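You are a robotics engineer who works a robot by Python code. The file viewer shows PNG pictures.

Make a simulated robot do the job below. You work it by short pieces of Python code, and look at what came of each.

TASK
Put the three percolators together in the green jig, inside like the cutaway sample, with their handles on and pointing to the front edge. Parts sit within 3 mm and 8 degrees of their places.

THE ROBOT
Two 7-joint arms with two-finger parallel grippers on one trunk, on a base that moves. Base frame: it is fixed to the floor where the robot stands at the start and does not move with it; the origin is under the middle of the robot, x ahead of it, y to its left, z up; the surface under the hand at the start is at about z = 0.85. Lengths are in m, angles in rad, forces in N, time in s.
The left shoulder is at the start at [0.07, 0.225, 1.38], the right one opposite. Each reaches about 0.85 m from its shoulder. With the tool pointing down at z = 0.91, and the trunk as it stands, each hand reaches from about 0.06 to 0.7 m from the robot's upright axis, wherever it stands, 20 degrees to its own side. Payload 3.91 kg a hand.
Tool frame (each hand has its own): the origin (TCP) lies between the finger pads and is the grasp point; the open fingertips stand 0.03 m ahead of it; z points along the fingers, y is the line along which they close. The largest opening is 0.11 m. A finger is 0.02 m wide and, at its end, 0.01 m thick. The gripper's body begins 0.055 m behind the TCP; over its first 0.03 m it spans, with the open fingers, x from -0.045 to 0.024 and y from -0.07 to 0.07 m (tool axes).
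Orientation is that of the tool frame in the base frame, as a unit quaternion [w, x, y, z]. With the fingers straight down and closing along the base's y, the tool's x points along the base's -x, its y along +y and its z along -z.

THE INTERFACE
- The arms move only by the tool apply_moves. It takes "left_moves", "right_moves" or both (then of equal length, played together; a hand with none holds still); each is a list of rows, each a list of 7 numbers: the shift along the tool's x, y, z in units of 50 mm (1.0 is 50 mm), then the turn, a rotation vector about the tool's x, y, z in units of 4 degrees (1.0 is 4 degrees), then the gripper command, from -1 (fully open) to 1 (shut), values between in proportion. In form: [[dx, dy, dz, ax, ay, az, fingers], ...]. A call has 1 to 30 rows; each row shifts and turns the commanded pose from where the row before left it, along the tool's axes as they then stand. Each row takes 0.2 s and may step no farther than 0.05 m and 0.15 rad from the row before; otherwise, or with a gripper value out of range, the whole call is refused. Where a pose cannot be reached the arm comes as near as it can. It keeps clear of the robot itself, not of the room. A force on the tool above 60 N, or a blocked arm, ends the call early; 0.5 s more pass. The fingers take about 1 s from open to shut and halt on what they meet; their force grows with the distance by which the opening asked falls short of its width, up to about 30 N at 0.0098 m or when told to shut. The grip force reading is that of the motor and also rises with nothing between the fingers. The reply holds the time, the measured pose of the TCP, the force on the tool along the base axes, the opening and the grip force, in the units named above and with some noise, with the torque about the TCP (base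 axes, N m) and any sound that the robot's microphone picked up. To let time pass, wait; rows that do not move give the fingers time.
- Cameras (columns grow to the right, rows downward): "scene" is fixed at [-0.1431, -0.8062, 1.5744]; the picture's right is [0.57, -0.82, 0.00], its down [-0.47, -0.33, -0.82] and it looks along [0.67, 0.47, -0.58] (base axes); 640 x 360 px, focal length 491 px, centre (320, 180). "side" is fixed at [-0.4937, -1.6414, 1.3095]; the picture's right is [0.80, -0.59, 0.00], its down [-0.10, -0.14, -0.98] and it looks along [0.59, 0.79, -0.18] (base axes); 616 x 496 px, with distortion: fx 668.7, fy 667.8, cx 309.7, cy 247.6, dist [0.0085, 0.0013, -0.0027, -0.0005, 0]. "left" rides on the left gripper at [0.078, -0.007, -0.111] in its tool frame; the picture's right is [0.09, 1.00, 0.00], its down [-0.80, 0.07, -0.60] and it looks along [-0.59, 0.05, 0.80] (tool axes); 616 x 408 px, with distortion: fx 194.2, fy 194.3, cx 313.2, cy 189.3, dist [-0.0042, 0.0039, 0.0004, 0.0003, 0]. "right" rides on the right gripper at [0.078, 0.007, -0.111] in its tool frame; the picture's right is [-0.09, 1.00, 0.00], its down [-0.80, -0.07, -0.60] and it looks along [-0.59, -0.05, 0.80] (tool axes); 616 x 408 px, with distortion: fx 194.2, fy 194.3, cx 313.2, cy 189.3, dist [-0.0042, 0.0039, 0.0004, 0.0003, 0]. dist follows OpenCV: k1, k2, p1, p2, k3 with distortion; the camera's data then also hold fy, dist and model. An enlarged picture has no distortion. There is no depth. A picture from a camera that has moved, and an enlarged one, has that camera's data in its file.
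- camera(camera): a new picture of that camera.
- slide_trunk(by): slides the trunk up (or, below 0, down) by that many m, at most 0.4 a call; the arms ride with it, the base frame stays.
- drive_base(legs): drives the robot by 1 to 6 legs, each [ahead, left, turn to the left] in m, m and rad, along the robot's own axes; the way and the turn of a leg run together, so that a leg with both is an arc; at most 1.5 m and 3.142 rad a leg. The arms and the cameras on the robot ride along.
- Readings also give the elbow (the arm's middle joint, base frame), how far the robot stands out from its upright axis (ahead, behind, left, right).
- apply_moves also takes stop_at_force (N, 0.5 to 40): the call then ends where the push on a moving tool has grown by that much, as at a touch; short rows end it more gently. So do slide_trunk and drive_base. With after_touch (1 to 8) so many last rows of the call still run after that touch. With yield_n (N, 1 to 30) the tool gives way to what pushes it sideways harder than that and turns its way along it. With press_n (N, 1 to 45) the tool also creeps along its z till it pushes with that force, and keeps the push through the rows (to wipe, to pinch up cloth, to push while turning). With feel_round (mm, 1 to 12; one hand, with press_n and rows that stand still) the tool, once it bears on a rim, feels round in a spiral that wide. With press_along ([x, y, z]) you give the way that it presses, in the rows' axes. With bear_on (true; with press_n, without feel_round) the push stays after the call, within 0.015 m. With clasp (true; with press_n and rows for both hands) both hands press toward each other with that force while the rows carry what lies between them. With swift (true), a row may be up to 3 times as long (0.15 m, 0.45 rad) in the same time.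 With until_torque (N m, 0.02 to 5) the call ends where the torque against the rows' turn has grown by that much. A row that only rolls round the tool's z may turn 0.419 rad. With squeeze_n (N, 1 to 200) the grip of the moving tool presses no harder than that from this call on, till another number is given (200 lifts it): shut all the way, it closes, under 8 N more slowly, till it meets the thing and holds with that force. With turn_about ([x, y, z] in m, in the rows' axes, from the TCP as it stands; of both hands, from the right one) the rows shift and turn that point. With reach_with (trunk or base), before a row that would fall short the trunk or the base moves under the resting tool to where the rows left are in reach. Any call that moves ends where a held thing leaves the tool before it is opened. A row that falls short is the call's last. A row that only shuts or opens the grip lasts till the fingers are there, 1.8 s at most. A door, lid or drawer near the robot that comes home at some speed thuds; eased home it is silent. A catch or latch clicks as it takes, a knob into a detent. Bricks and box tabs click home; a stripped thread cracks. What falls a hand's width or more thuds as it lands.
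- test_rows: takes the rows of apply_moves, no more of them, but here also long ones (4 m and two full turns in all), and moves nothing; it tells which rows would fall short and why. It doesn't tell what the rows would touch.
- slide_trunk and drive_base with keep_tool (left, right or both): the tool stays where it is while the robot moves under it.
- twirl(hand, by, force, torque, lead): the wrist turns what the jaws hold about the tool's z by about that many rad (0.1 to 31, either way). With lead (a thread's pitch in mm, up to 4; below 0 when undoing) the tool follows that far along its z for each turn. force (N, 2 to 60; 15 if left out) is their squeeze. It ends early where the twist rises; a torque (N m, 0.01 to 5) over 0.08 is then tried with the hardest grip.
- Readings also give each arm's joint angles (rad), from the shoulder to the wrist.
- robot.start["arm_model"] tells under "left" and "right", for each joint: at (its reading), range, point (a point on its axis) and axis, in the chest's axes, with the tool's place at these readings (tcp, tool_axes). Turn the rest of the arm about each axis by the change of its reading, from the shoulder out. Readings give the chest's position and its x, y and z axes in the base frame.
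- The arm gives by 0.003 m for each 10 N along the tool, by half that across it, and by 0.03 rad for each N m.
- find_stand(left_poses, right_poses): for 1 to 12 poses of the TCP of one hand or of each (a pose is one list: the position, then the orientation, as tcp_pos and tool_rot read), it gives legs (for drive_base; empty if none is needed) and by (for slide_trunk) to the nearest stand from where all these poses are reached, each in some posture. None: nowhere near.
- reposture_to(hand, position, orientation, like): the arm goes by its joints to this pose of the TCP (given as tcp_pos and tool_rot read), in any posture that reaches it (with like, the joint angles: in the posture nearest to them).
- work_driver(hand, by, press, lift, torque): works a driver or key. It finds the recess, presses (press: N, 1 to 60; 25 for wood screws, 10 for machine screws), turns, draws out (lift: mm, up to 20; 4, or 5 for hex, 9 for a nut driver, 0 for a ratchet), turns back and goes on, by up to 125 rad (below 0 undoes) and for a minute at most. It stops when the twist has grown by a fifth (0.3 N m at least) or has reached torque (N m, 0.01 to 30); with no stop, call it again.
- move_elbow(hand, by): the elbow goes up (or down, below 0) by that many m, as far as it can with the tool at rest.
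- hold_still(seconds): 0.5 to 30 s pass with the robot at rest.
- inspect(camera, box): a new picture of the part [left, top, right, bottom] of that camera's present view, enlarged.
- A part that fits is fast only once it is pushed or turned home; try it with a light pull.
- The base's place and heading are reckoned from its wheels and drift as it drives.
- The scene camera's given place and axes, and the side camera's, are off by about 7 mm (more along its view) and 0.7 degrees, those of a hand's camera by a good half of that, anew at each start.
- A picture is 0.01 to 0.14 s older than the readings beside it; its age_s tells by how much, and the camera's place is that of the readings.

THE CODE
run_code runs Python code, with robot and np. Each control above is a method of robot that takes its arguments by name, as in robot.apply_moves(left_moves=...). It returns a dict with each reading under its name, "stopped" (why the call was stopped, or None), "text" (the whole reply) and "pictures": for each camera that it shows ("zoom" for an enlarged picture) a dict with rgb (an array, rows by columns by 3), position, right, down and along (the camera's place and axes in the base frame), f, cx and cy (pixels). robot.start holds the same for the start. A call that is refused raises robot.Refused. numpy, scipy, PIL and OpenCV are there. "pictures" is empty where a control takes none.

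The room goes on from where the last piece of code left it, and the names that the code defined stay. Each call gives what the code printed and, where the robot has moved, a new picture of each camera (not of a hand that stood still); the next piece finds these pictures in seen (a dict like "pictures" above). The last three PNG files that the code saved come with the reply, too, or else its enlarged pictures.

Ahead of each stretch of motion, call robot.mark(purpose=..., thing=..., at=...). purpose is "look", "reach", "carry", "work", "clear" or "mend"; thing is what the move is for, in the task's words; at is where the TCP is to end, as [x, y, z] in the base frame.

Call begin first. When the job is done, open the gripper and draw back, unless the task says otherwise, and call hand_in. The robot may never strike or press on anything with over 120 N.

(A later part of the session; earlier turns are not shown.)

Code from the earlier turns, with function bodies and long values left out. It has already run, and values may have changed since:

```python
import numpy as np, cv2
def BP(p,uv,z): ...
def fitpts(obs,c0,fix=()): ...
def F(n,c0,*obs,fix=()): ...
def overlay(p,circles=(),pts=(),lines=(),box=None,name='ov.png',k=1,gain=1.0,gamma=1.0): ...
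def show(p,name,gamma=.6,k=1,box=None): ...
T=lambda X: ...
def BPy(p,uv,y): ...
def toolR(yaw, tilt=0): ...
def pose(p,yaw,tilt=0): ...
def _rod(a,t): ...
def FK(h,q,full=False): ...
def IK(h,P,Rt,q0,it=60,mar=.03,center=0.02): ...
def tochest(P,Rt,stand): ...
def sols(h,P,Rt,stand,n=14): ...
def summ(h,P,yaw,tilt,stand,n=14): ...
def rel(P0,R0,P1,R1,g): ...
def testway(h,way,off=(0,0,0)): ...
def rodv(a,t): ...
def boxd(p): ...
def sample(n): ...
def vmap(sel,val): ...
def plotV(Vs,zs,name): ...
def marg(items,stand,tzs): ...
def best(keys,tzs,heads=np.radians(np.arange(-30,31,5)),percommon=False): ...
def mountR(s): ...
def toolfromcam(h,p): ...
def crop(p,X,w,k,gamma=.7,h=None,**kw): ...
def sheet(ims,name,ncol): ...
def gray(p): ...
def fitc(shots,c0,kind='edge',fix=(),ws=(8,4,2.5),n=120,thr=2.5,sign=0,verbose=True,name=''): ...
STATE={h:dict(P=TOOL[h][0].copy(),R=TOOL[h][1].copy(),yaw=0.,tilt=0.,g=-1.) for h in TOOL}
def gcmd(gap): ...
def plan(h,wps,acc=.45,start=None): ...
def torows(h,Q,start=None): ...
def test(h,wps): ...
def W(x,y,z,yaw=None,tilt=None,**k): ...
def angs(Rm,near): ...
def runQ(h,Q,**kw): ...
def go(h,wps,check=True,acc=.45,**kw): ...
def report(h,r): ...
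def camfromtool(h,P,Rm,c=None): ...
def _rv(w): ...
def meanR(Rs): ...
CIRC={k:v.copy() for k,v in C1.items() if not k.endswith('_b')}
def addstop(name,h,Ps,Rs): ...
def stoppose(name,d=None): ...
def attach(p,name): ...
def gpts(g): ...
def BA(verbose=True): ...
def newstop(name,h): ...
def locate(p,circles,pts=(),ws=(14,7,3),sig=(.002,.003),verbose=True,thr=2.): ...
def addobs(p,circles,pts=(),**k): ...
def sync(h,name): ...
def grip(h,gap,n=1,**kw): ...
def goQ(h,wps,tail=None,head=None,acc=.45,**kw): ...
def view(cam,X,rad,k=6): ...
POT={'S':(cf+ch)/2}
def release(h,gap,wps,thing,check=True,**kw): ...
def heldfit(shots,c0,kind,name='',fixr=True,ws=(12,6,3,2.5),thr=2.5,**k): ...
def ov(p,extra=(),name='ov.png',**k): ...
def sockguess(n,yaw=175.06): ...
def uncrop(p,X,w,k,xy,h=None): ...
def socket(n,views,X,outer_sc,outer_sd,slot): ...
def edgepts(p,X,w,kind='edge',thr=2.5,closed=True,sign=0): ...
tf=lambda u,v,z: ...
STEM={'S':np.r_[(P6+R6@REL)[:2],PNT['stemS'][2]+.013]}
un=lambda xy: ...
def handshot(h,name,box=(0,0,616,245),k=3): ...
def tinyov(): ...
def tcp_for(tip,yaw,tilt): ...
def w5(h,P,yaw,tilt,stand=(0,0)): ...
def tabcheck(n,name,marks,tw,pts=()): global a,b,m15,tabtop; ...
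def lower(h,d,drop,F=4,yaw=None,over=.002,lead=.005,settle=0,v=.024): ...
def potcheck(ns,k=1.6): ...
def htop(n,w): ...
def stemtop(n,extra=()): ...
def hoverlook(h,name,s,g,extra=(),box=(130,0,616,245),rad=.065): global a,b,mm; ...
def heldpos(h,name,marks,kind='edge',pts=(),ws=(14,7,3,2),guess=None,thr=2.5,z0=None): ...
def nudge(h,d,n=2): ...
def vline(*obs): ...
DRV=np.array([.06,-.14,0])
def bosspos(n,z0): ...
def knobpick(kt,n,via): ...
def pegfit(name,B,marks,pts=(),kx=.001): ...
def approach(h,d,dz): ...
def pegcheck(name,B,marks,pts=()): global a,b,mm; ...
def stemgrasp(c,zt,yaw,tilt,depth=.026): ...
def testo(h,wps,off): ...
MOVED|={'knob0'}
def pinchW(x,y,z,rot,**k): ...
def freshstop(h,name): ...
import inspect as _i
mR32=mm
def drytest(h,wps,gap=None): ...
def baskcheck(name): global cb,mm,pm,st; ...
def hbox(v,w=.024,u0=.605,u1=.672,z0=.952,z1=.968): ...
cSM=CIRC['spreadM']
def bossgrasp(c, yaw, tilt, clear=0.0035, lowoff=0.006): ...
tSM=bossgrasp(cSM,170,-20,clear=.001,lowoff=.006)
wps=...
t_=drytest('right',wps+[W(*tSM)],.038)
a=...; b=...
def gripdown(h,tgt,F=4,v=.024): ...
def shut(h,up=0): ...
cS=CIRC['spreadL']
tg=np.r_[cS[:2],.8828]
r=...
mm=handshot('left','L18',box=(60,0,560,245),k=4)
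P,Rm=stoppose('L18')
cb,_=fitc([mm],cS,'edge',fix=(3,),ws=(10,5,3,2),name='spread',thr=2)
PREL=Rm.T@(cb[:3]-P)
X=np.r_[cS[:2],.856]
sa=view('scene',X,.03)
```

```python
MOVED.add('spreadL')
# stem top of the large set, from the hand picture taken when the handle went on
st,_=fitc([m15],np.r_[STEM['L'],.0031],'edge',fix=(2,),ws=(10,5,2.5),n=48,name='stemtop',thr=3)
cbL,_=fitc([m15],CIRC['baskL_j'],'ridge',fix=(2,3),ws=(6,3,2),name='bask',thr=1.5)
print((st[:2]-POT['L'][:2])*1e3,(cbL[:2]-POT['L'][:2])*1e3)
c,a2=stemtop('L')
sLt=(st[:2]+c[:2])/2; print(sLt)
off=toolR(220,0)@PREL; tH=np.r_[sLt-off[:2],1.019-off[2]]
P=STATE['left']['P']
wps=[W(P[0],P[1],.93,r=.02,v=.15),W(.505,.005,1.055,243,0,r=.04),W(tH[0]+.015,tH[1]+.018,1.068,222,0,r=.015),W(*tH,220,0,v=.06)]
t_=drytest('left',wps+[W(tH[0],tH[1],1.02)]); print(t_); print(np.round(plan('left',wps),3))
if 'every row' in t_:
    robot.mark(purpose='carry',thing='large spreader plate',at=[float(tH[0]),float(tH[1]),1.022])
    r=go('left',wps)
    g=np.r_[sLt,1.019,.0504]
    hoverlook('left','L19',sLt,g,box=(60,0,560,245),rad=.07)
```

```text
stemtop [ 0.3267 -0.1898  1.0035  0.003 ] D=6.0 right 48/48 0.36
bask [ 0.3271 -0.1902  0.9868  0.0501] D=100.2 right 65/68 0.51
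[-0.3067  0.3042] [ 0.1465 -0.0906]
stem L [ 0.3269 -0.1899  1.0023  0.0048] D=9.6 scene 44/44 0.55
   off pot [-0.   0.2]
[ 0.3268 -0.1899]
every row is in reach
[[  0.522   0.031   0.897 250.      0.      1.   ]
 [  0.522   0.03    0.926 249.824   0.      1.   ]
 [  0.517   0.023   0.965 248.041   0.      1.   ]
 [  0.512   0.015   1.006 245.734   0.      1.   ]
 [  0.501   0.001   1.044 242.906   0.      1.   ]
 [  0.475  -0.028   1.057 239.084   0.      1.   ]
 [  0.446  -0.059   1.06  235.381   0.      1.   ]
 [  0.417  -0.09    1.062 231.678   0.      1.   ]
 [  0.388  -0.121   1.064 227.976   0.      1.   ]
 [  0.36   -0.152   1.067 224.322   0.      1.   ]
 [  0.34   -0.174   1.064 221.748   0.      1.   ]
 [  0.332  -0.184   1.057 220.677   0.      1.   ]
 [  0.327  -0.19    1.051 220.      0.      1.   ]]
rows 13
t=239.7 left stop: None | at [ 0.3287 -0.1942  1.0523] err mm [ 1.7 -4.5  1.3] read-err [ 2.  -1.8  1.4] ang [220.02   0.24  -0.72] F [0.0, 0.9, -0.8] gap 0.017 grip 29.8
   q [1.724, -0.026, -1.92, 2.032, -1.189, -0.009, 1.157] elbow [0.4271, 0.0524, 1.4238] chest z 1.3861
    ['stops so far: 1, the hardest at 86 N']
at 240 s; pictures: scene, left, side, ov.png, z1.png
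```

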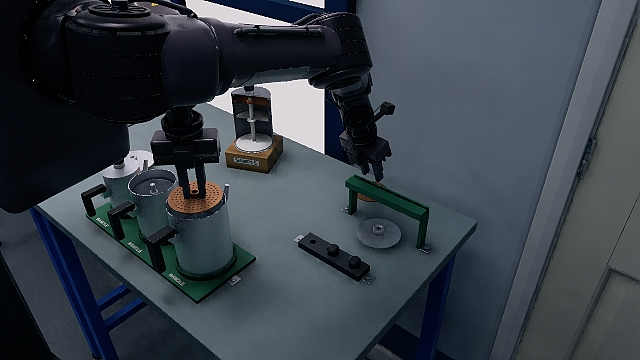

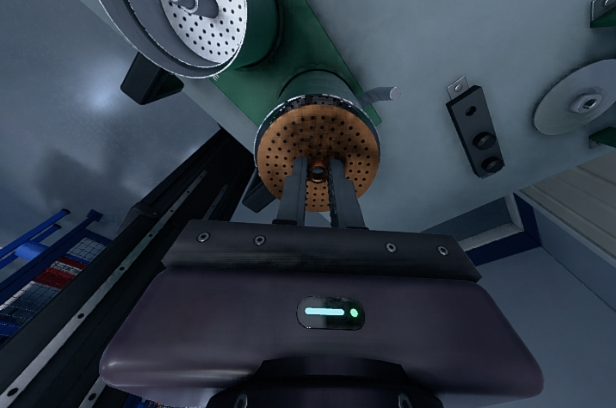

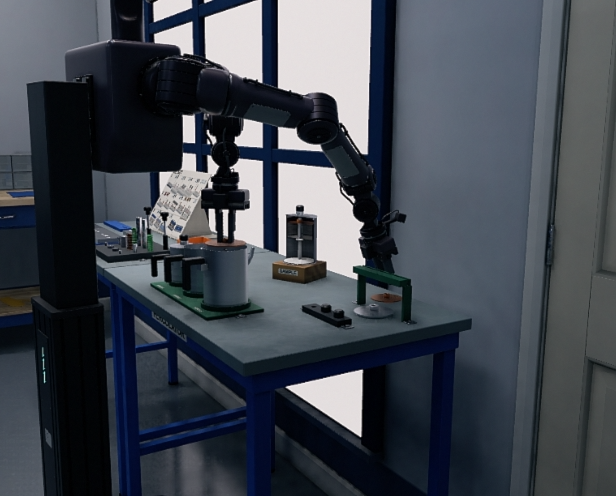

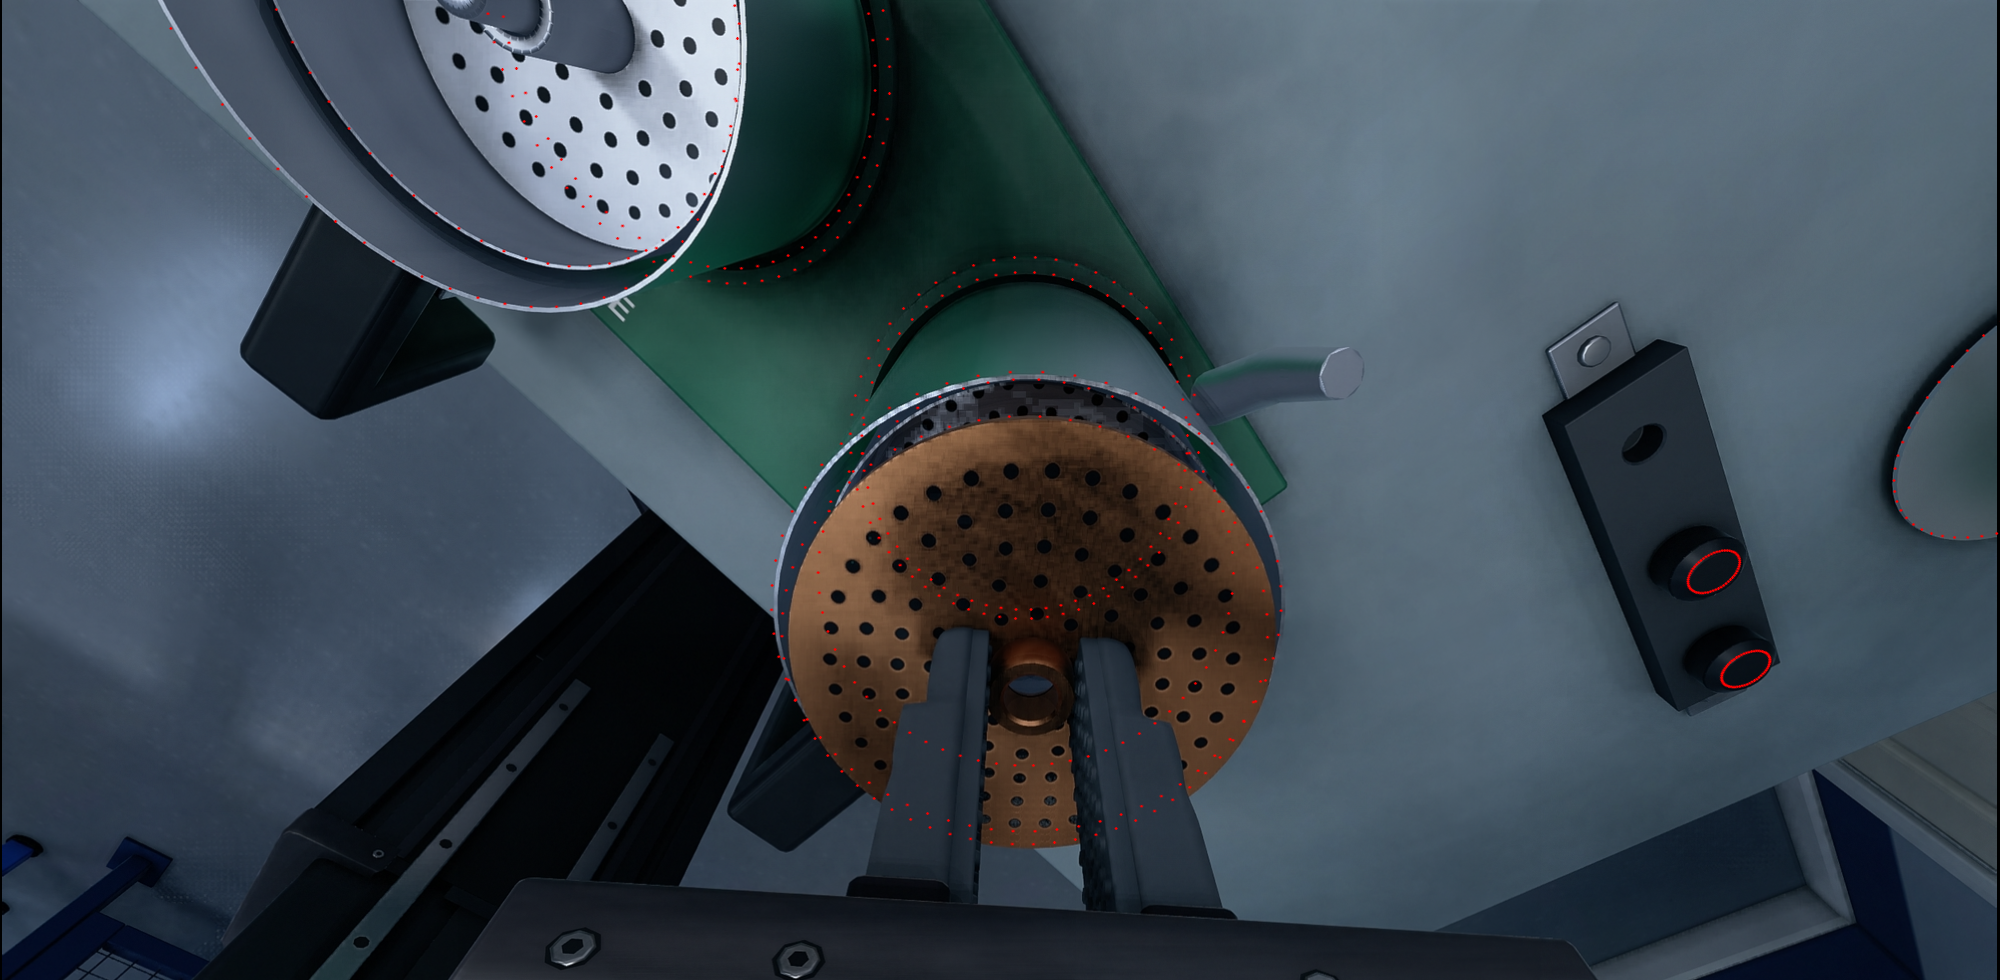

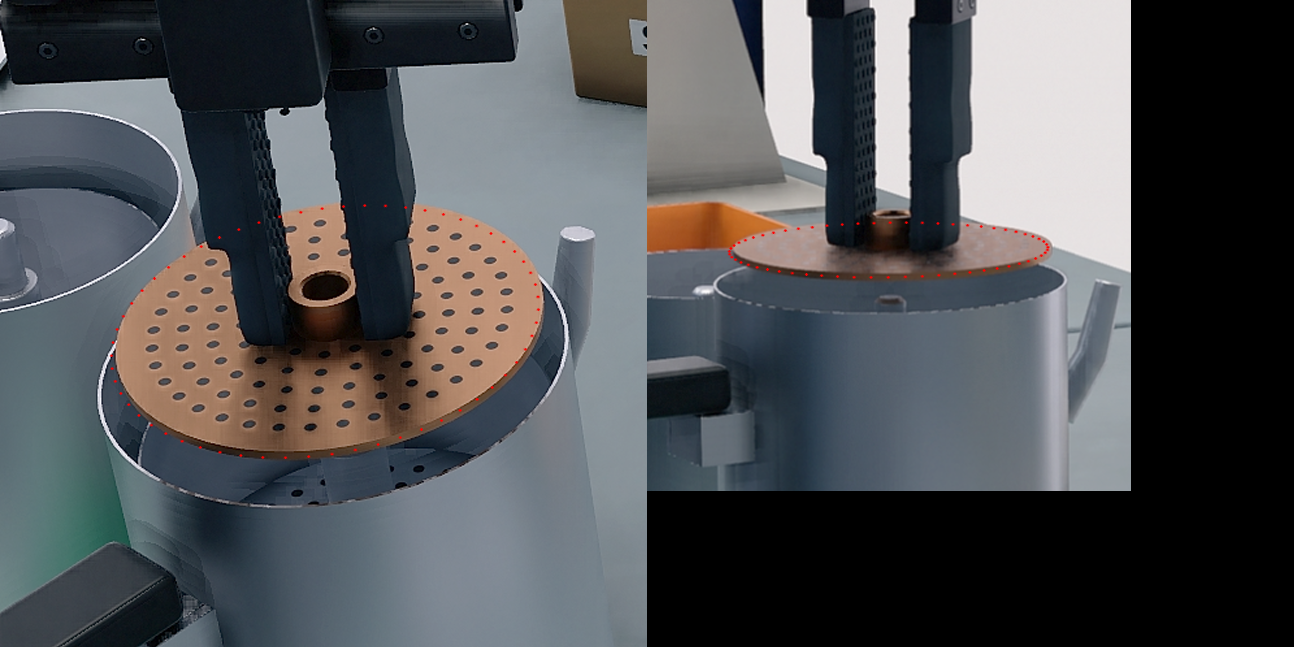

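```python
c_,ch,cf=heldpos('left','L19',[('potM_j',(170,340)),('potL_j',(-30,110)),'knob1','lidM'],guess=PREL,ws=(8,4,2.5,2))
print('d',(sLt[:2]-c_[:2])*1e3,(sLt[:2]-ch[:2])*1e3,(sLt[:2]-cf[:2])*1e3)
bs,_=fitc([a],np.r_[c_[:2],c_[2]+.009,.006],'edge',fix=(2,),ws=(5,3,2),n=60,name='hole scene')
bh,_=fitc([a,mm],np.r_[c_[:2],c_[2]+.009,.006],'edge',fix=(3,),ws=(4,2.5,2),n=60,name='hole both')
sheet([crop(x,bh[:3],w,k,circles=[bh,np.r_[bh[:3],.0088]]) for x,w,k in ((mm,75,4),(a,50,6),(b,50,6))],'z2.png',3)
```

```text
L19 d [ 0.4  1.1 -0.2 -2.4  5.4  3. ] [('potM_j', 47, 0.19), ('potL_j', 45, 0.25), ('knob1', 111, 0.71), ('lidM', 39, 0.46)]
sync [ 1.5 -0.3  0.9] ang [220.22   0.46  -0.52]
hand [ 0.3279 -0.1901  1.02    0.0504] D=100.8 left 97/101 0.52
fixed [ 0.328  -0.1903  1.02    0.0504] D=100.8 scene 105/106 0.41|side 104/106 0.48
all [ 0.328  -0.1901  1.02    0.0504] D=100.8 left 98/101 0.60|scene 105/106 0.53|side 103/105 0.47
in tool [-0.0003  0.0001  0.0319]
d [-1.1828  0.2203] [-1.1053  0.182 ] [-1.2379  0.3927]
hole scene [ 0.3277 -0.1904  1.029   0.0064] D=12.7 scene 36/42 0.59
hole both [ 0.3281 -0.1903  1.0287  0.006 ] D=12.0 scene 32/41 0.79|left 29/31 0.64
at 240 s; pictures: z1.png, z2.png
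```

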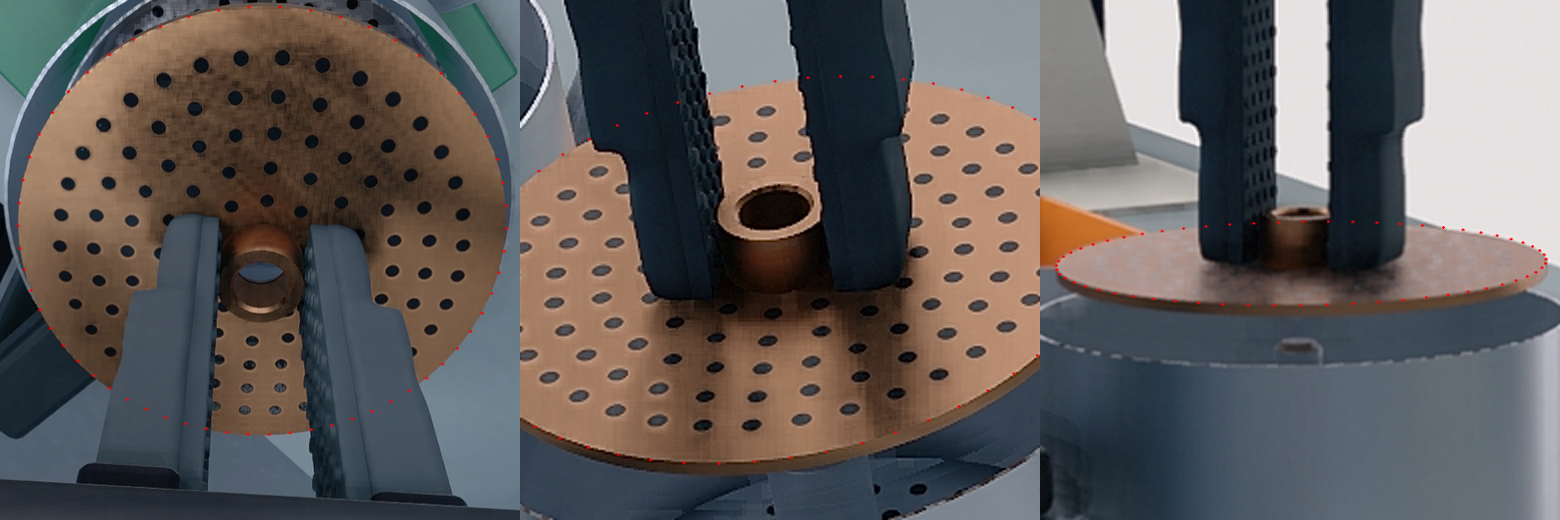

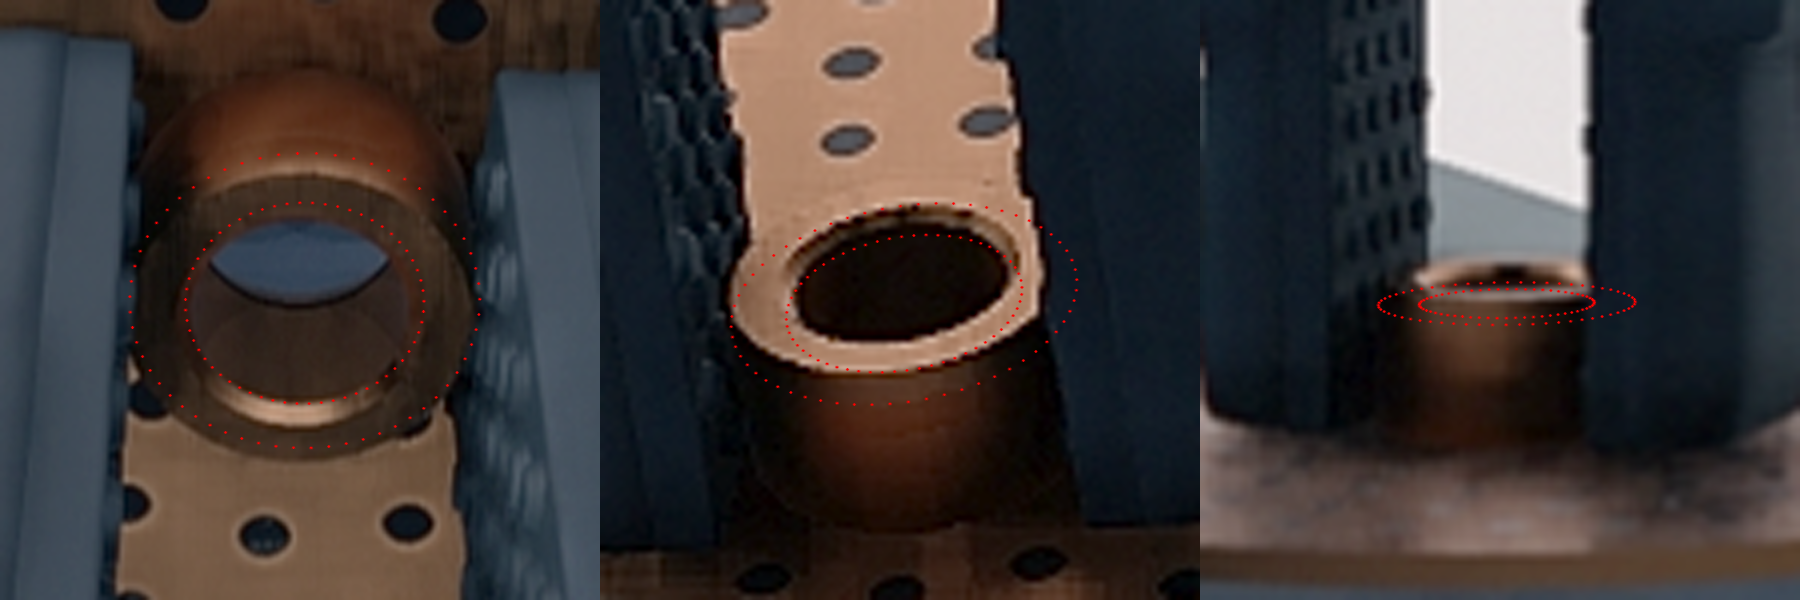

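```python
d=(sLt[:2]-c_[:2])*.7
r=lower('left',d,c_[2]-.9898,F=3,over=.003,lead=.004)
mm=handshot('left','L20',box=(60,0,560,245),k=4)
locate(mm,[('potM_j',(170,340)),('potL_j',(-70,150)),'knob1'],ws=(8,4,2.5,2),thr=1.5); sync('left','L20'); P,Rm=stoppose('L20'); print(P+Rm@PREL)
a=view('scene',np.r_[sLt,.99],.07)
pm,_=fitc([(mm,(-70,150)),a],CIRC['potL_j'],'ridge',fix=(3,),ws=(6,3,2),name='pot',thr=1.5)
cb,_=fitc([(mm,(-70,150)),(a,(-40,120))],np.r_[P+Rm@PREL,.0504],'edge',fix=(3,),ws=(4,2.5,2),name='spread',thr=2)
print('spread-pot',(cb-pm)*1e3)
sheet([crop(mm,cb[:3],370,.9,circles=[pm,cb]),crop(a,pm[:3],220,1.5,circles=[pm,cb])],'z1.png',2)
```

```text
shift mm [-0.8  0.2  0. ] drop 30.2 rows 8
t=242.1 left stop: stopped in row 8 (left hand): the force on the tool changed by as much as was asked; the commanded pose now lies on the row's line, as far along as the tool got | at [ 0.3286 -0.1951  1.021 ] err mm [ 0.9 -5.4  2.3] read-err [ 1.  -4.   2.5] ang [220.06   0.22  -0.51] F [-0.7, 0.2, -0.1] gap 0.017 grip 29.7
   q [1.663, -0.051, -1.986, 1.981, -1.148, -0.072, 1.124] elbow [0.4258, 0.0484, 1.4074] chest z 1.386
    ['stops so far: 1, the hardest at 86 N', "stopped in row 8 (left hand): the force on the tool changed by as much as was asked; the commanded pose now lies on the row's line, as far along as the tool got"]
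L20 d [ 0.7  2.1  0.1 -1.1  5.1  2.8] [('potM_j', 43, 0.29), ('potL_j', 49, 0.53), ('knob1', 111, 0.61)]
sync [ 0.   4.6 -0.1] ang [220.23   0.4   -0.5 ]
[ 0.3281 -0.1907  0.9889]
pot [ 0.3271 -0.1902  1.0086  0.0555] D=111.0 left 42/49 0.52|scene 103/104 0.18
spread [ 0.328  -0.1907  0.9891  0.0504] D=100.8 left 67/71 0.43|scene 38/40 0.47
spread-pot [  0.9389  -0.4912 -19.5226  -5.1   ]
at 242 s; pictures: scene, left, side, z1.png
```

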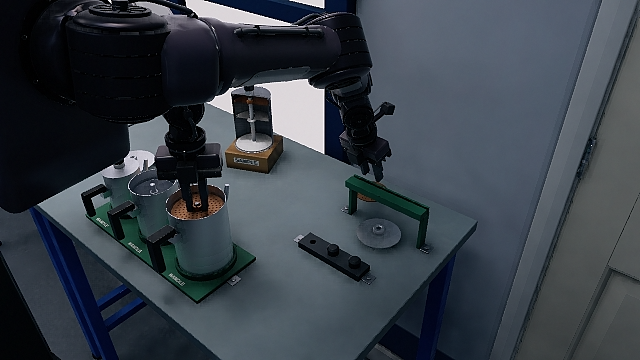

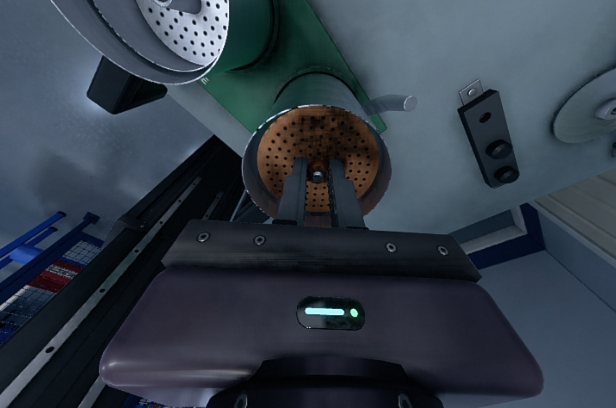

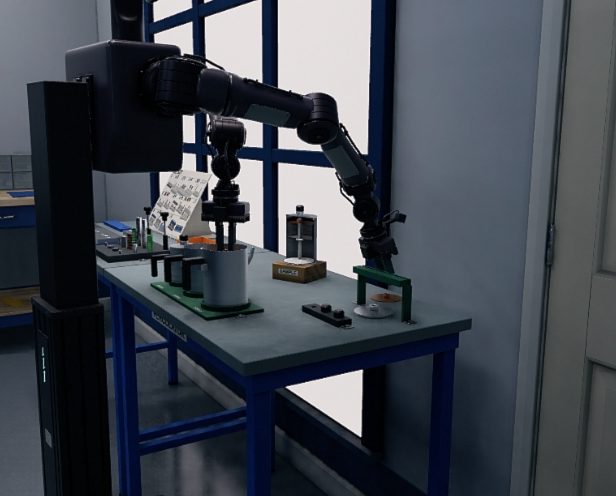

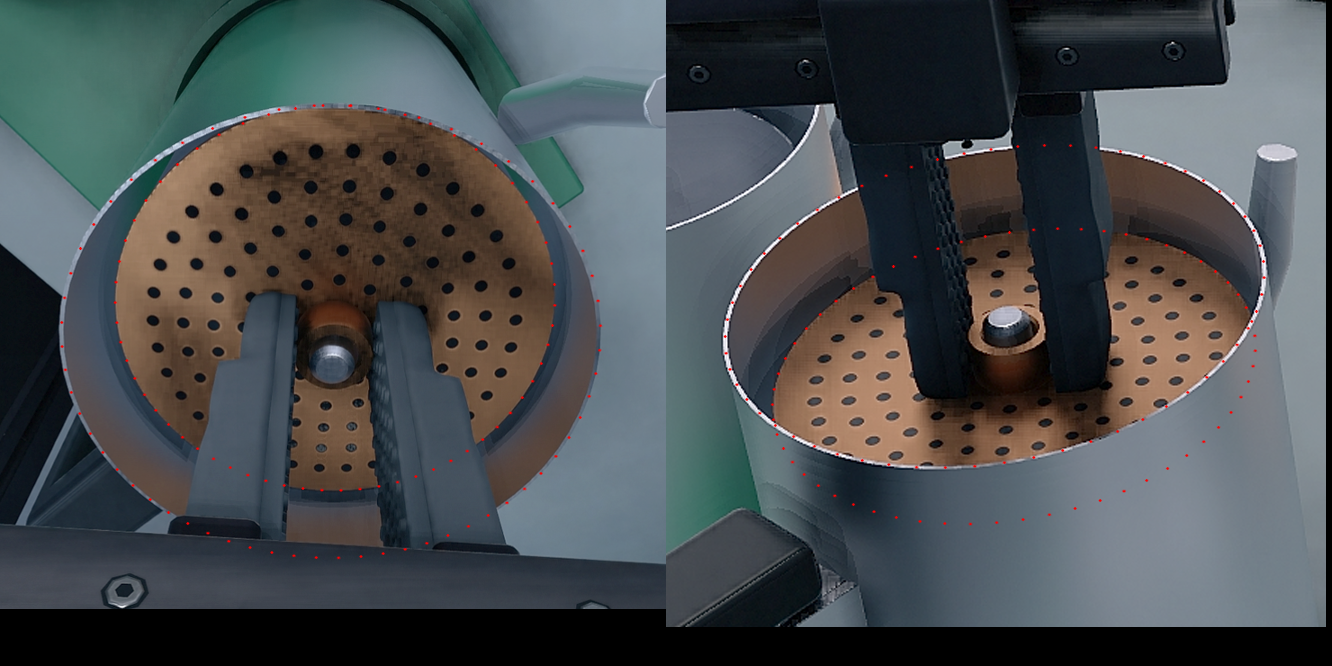

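```python
CIRC['spreadL_j']=cb.copy()
cL=CIRC['lidL']; print(cL)
P=STATE['left']['P'].copy()
wps=[W(P[0],P[1],1.062,r=.015,v=.15),W(.445,.10,1.06,222,0,r=.06),W(cL[0],cL[1],.8937+.033,222,0,gap=.038)]
r=release('left',.030,wps,'large spreader plate')
mm=handshot('left','L21',box=(60,0,560,245),k=4)
locate(mm,['lidL'],ws=(10,5,3,2),thr=1.5)
a=view('scene',np.r_[sLt,.99],.07)
cb,_=fitc([(a,(-40,120))],CIRC['spreadL_j'],'edge',fix=(2,3),ws=(4,2.5,2),name='spread',thr=2)
sheet([crop(mm,cL[:3],330,1,circles=[cL,np.r_[cL[:2],.871,.0116]]),crop(a,pm[:3],220,1.5,circles=[pm,cb])],'z1.png',2)
```

```text
[0.48   0.2455 0.8572 0.057 ]
rows 16
t=246.6 left stop: None | at [0.4794 0.2413 0.9276] err mm [-0.6 -4.2  0.9] read-err [ 0.  -1.5  0.7] ang [222.18   0.02  -0.12] F [0.4, -0.6, -0.2] gap 0.038 grip 0.1
   q [1.546, 1.127, -2.196, 1.637, -0.927, -0.054, -0.339] elbow [0.272, 0.3413, 1.3677] chest z 1.3842
    ['stops so far: 1, the hardest at 86 N']
L21 d [-0.3  1.5  1.2  0.4  0.1  0. ] [('lidL', 105, 0.07)]
spread [ 0.3282 -0.1915  0.9891  0.0504] D=100.8 scene 53/53 0.15
at 247 s; pictures: scene, left, side, z1.png
```

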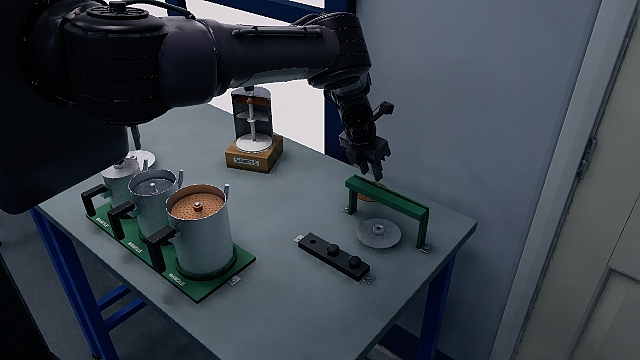

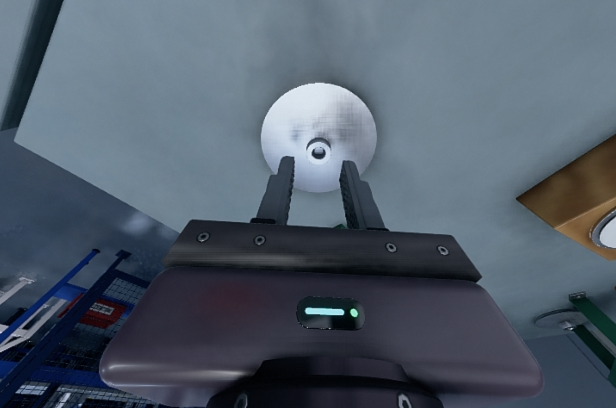

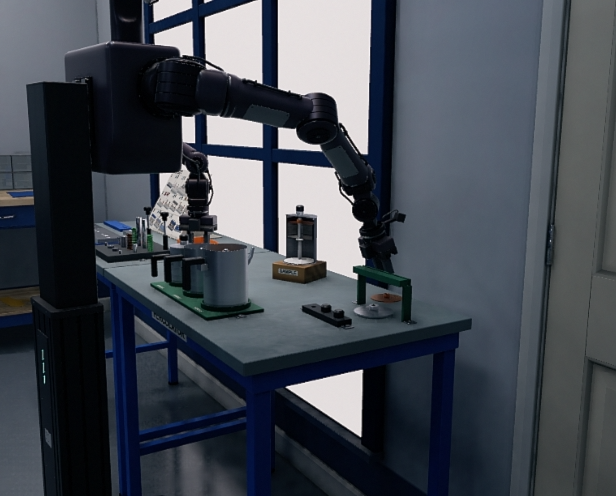

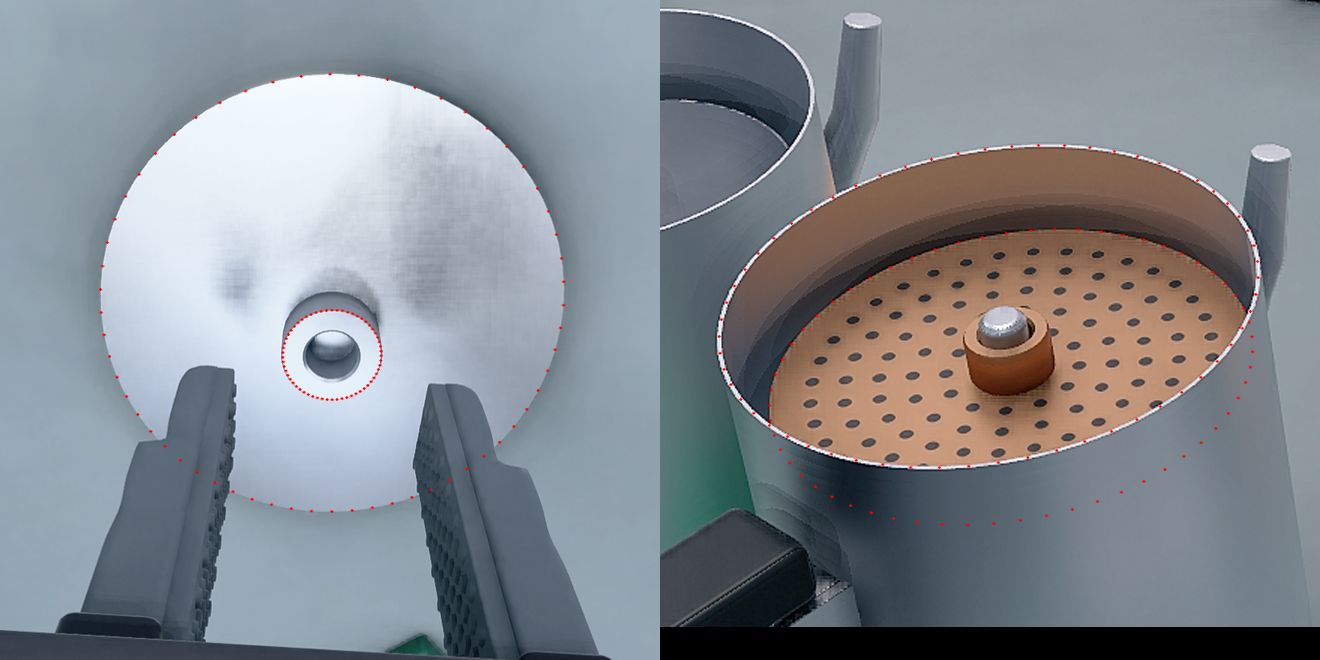

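```python
mm=handshot('right','R49',box=(100,0,616,245),k=4); locate(mm,['spreadM'],ws=(10,5,3,2),thr=1.5); sync('right','R49')
robot.mark(purpose='reach',thing='medium spreader plate',at=[float(x) for x in tSM])
r=gripdown('right',tSM+[0,0,.0003])
if not r['stopped'] or STATE['right']['P'][2]<.887:
    r=shut('right',up=.0005 if r['stopped'] else 0)
mm=handshot('right','R50',box=(100,0,616,245),k=4)
P,Rm=stoppose('R50'); print(P)
cb,_=fitc([mm],cSM,'edge',fix=(3,),ws=(10,5,3,2),name='spread',thr=2)
PREL=Rm.T@(cb[:3]-P); print(PREL)
X=np.r_[cSM[:2],.856]; sb=view('side',X,.04); sa=view('scene',np.r_[.68,-.35,.94],.07)
sheet([crop(mm,cb[:3],300,1,circles=[cb]),crop(sb,X,75,4,gamma=.6),crop(sa,np.r_[.68,-.35,.94],150,2,gamma=.5)],'z1.png',3)
```

```text
R49 d [ 1.   1.7  0.3  0.1 -0.2  0. ] [('spreadM', 97, 0.06)]
sync [0.9 2.2 1.4] ang [170.25 -20.07  -0.01]
t=249.3 right stop: stopped in row 9 (right hand): the force on the tool changed by as much as was asked; the commanded pose now lies on the row's line, as far along as the tool got | at [ 0.7267 -0.3475  0.885 ] err mm [-0.7 -2.6  1.1] read-err [-0.4 -3.5 -0.1] ang [170.48 -20.11  -0.02] F [0.6, 0.2, -0.1] gap 0.0322 grip 0.1
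   q [1.307, 0.227, -2.166, 0.717, -0.686, 0.014, -0.698] elbow [0.4149, -0.4203, 1.2983] chest z 1.3842
    ['stops so far: 1, the hardest at 86 N', "stopped in row 9 (right hand): the force on the tool changed by as much as was asked; the commanded pose now lies on the row's line, as far along as the tool got"]
t=251.2 right stop: None | at [ 0.7274 -0.35    0.8854] err mm [ 0.7 -2.4 -0. ] read-err [ 0.8 -2.5  0. ] ang [170.44 -20.1    0.14] F [-0.2, 0.2, 0.7] gap 0.0167 grip 30.1
   q [1.312, 0.232, -2.166, 0.726, -0.689, 0.012, -0.698] elbow [0.4149, -0.423, 1.2962] chest z 1.3842
    ['stops so far: 1, the hardest at 86 N']
[ 0.7268 -0.3482  0.8852]
spread [ 0.7339 -0.3494  0.8505  0.0425] D=85.0 right 96/96 0.15
[-0.005 -0.     0.035]
at 251 s; pictures: scene, right, side, z1.png
```

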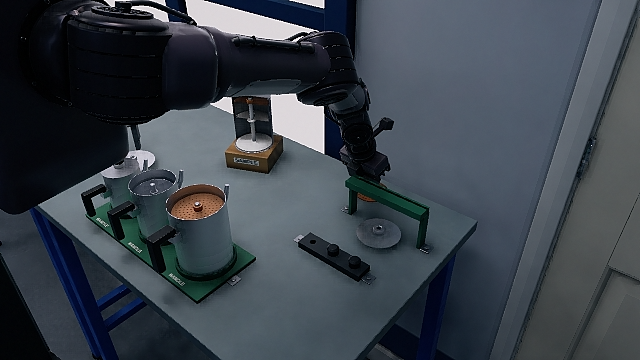

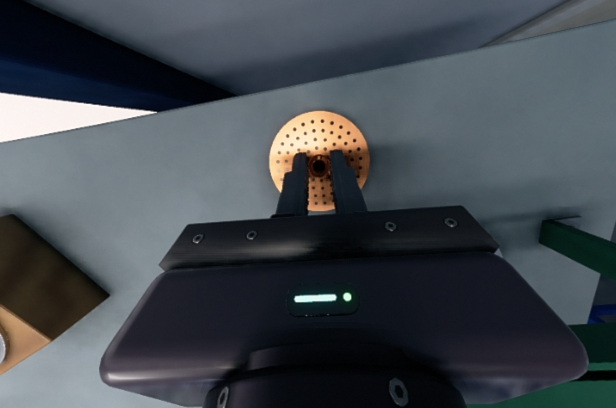

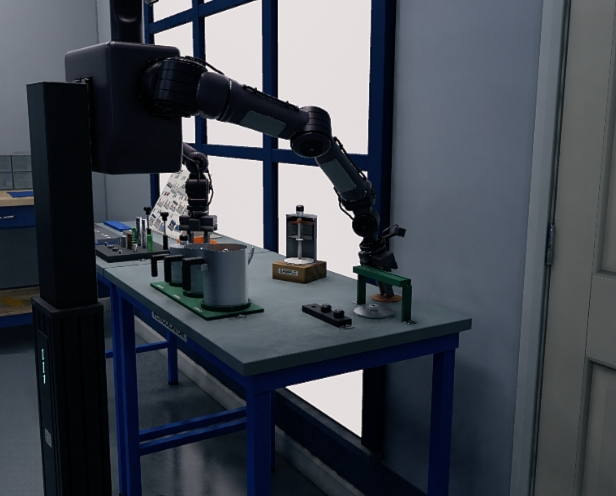

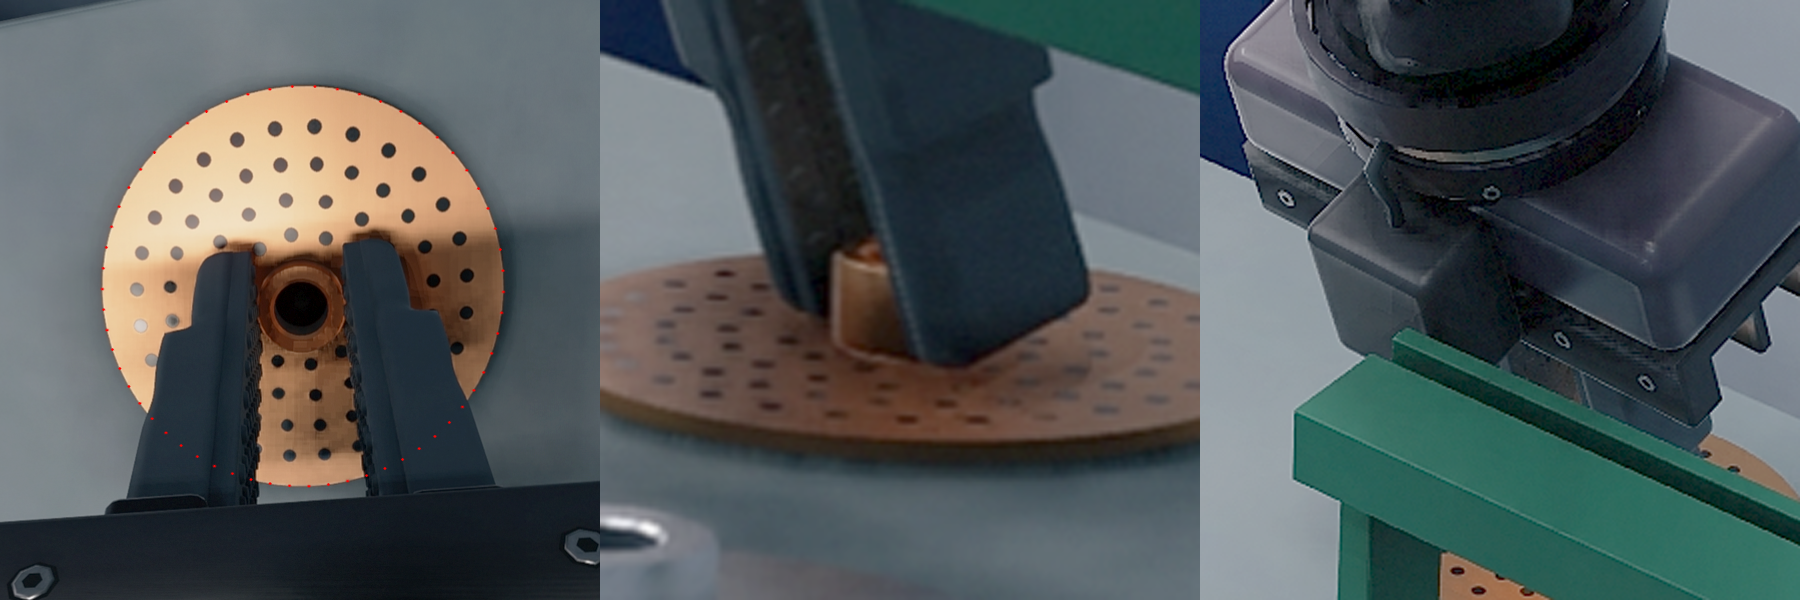

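```python
MOVED.add('spreadM')
c,a2=stemtop('M')
sMt=STEM['M'][:2]*.7+np.array(POT['M'][:2])*.3; print(sMt,STEM['M'])
off=toolR(240,-20)@PREL; tH=np.r_[sMt-off[:2],.9995-off[2]]; print(off,tH)
P=STATE['right']['P']
wps=[W(P[0]+.001,P[1]+.002,1.015,r=.025,v=.15),W(.55,-.20,1.065,200,-20,r=.06),W(tH[0]+.022,tH[1]-.012,1.055,237,-20,r=.015),W(*tH,240,-20,v=.06)]
t_=drytest('right',wps+[W(tH[0],tH[1],1.0)]); print(t_); print(np.round(plan('right',wps),3))
if 'every row' in t_:
    robot.mark(purpose='carry',thing='medium spreader plate',at=[float(tH[0]),float(tH[1]),1.003])
    r=go('right',wps)
    g=np.r_[sMt,.9995,.0425]
    hoverlook('right','R51',sMt,g,box=(100,0,616,245),rad=.06)
    sheet([overlay(mm,[g,CIRC['potM_j'],CIRC['lidS_j'],CIRC['lidL']],name=None,gamma=.7,k=.8)],'z2.png',1)
```

```text
stem M [ 0.3384 -0.0431  0.9813  0.0048] D=9.6 scene 41/41 0.55
   off pot [-0.6  2.1]
[ 0.338  -0.0447] [ 0.3377 -0.0444  0.9825]
[ 0.0036  0.0063 -0.0346] [ 0.3344 -0.051   1.0341]
every row is in reach
[[  0.727  -0.347   0.9   170.    -20.      1.   ]
 [  0.727  -0.347   0.929 170.    -20.      1.   ]
 [  0.727  -0.346   0.959 170.    -20.      1.   ]
 [  0.727  -0.346   0.989 170.    -20.      1.   ]
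 [  0.715  -0.335   1.018 172.108 -20.      1.   ]
 [  0.682  -0.308   1.028 177.644 -20.      1.   ]
 [  0.649  -0.281   1.037 183.246 -20.      1.   ]
 [  0.616  -0.254   1.046 188.848 -20.      1.   ]
 [  0.583  -0.227   1.055 194.486 -20.      1.   ]
 [  0.549  -0.2     1.061 200.532 -20.      1.   ]
 [  0.513  -0.174   1.063 207.036 -20.      1.   ]
 [  0.478  -0.149   1.061 213.855 -20.      1.   ]
 [  0.442  -0.123   1.059 220.696 -20.      1.   ]
 [  0.406  -0.098   1.058 227.537 -20.      1.   ]
 [  0.372  -0.074   1.056 234.095 -20.      1.   ]
 [  0.35   -0.06    1.049 237.818 -20.      1.   ]
 [  0.341  -0.055   1.041 239.063 -20.      1.   ]
 [  0.334  -0.051   1.034 240.    -20.      1.   ]]
rows 18
t=255.9 right stop: None | at [ 0.3338 -0.0558  1.0366] err mm [-0.7 -4.8  2.5] read-err [-1.2 -4.8  1.6] ang [240.42 -20.35   0.1 ] F [-0.4, -0.1, -0.4] gap 0.0167 grip 29.6
   q [1.676, 0.023, -1.988, 2.126, -0.955, -0.422, -0.623] elbow [0.4264, -0.3577, 1.4035] chest z 1.38
    ['stops so far: 1, the hardest at 86 N']
at 256 s; pictures: scene, right, side, z1.png, z2.png
```

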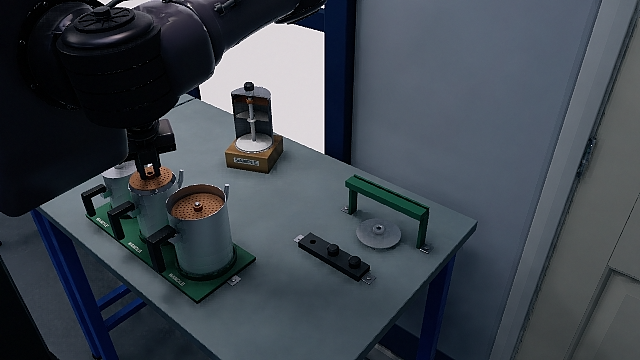

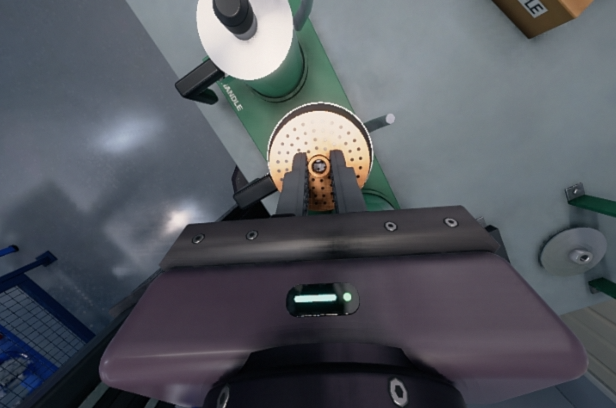

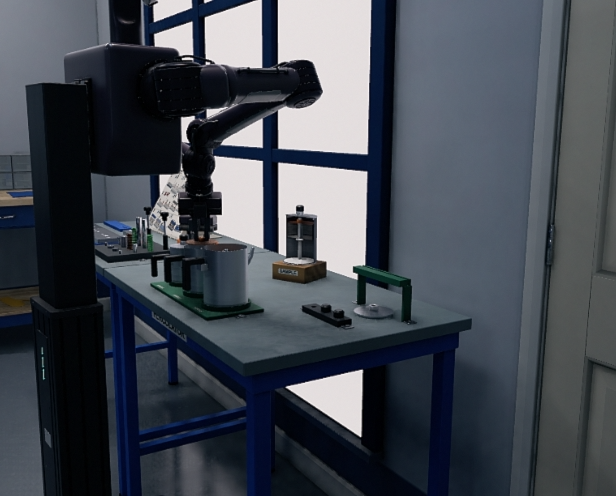

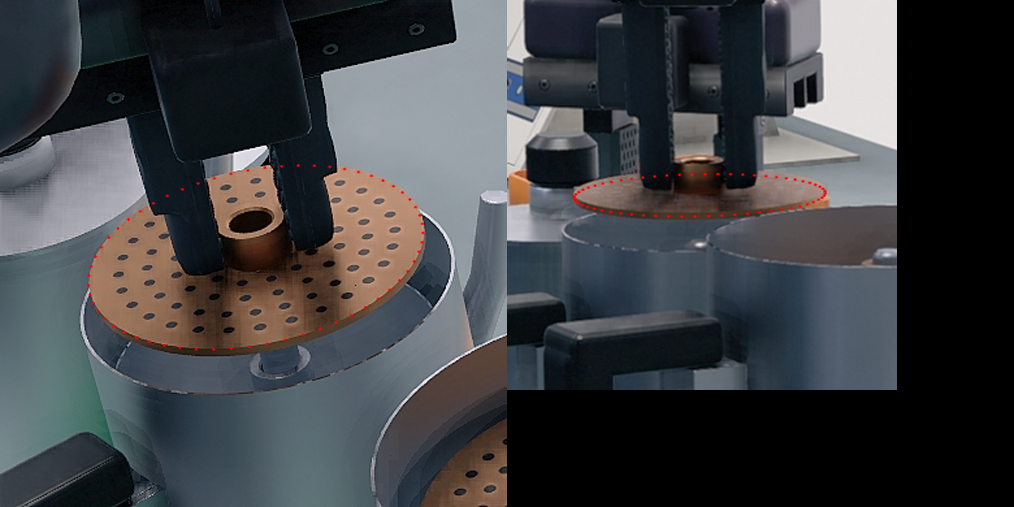

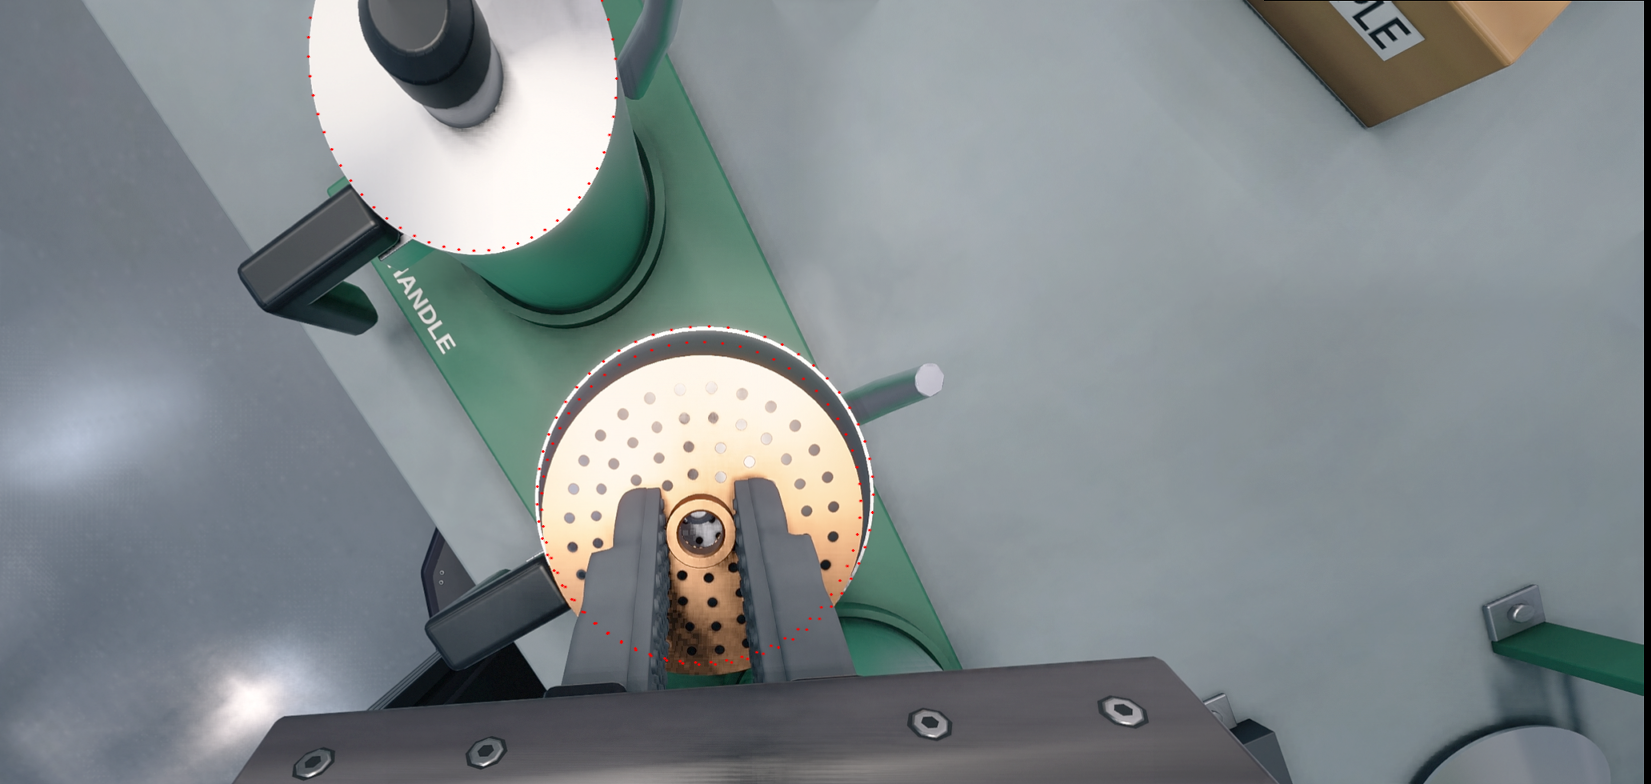

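```python
c_,ch,cf=heldpos('right','R51',['lidS_j',('potM_j',(-20,140))],guess=PREL,ws=(8,4,2.5,2))
print('d',(sMt[:2]-c_[:2])*1e3,(sMt[:2]-ch[:2])*1e3,(sMt[:2]-cf[:2])*1e3)
```

```text
R51 d [ -0.7   0.1  -0.2   6.8 -21.9   0.5] [('lidS_j', 76, 0.36), ('potM_j', 53, 0.24)]
sync [-2.4 -3.   1.6] ang [240.28 -21.2    0.93]
hand [ 0.3367 -0.0472  1.0011  0.0425] D=85.0 right 93/95 0.40
fixed [ 0.3369 -0.047   1.0014  0.0425] D=85.0 scene 102/102 0.32|side 95/101 0.49
all [ 0.3367 -0.0472  1.0016  0.0425] D=85.0 right 89/95 0.55|scene 102/102 0.39|side 96/102 0.49
in tool [-0.0048  0.0001  0.0347]
d [1.3709 2.5676] [1.3331 2.5176] [1.1827 2.3253]
at 256 s; pictures: z1.png
```

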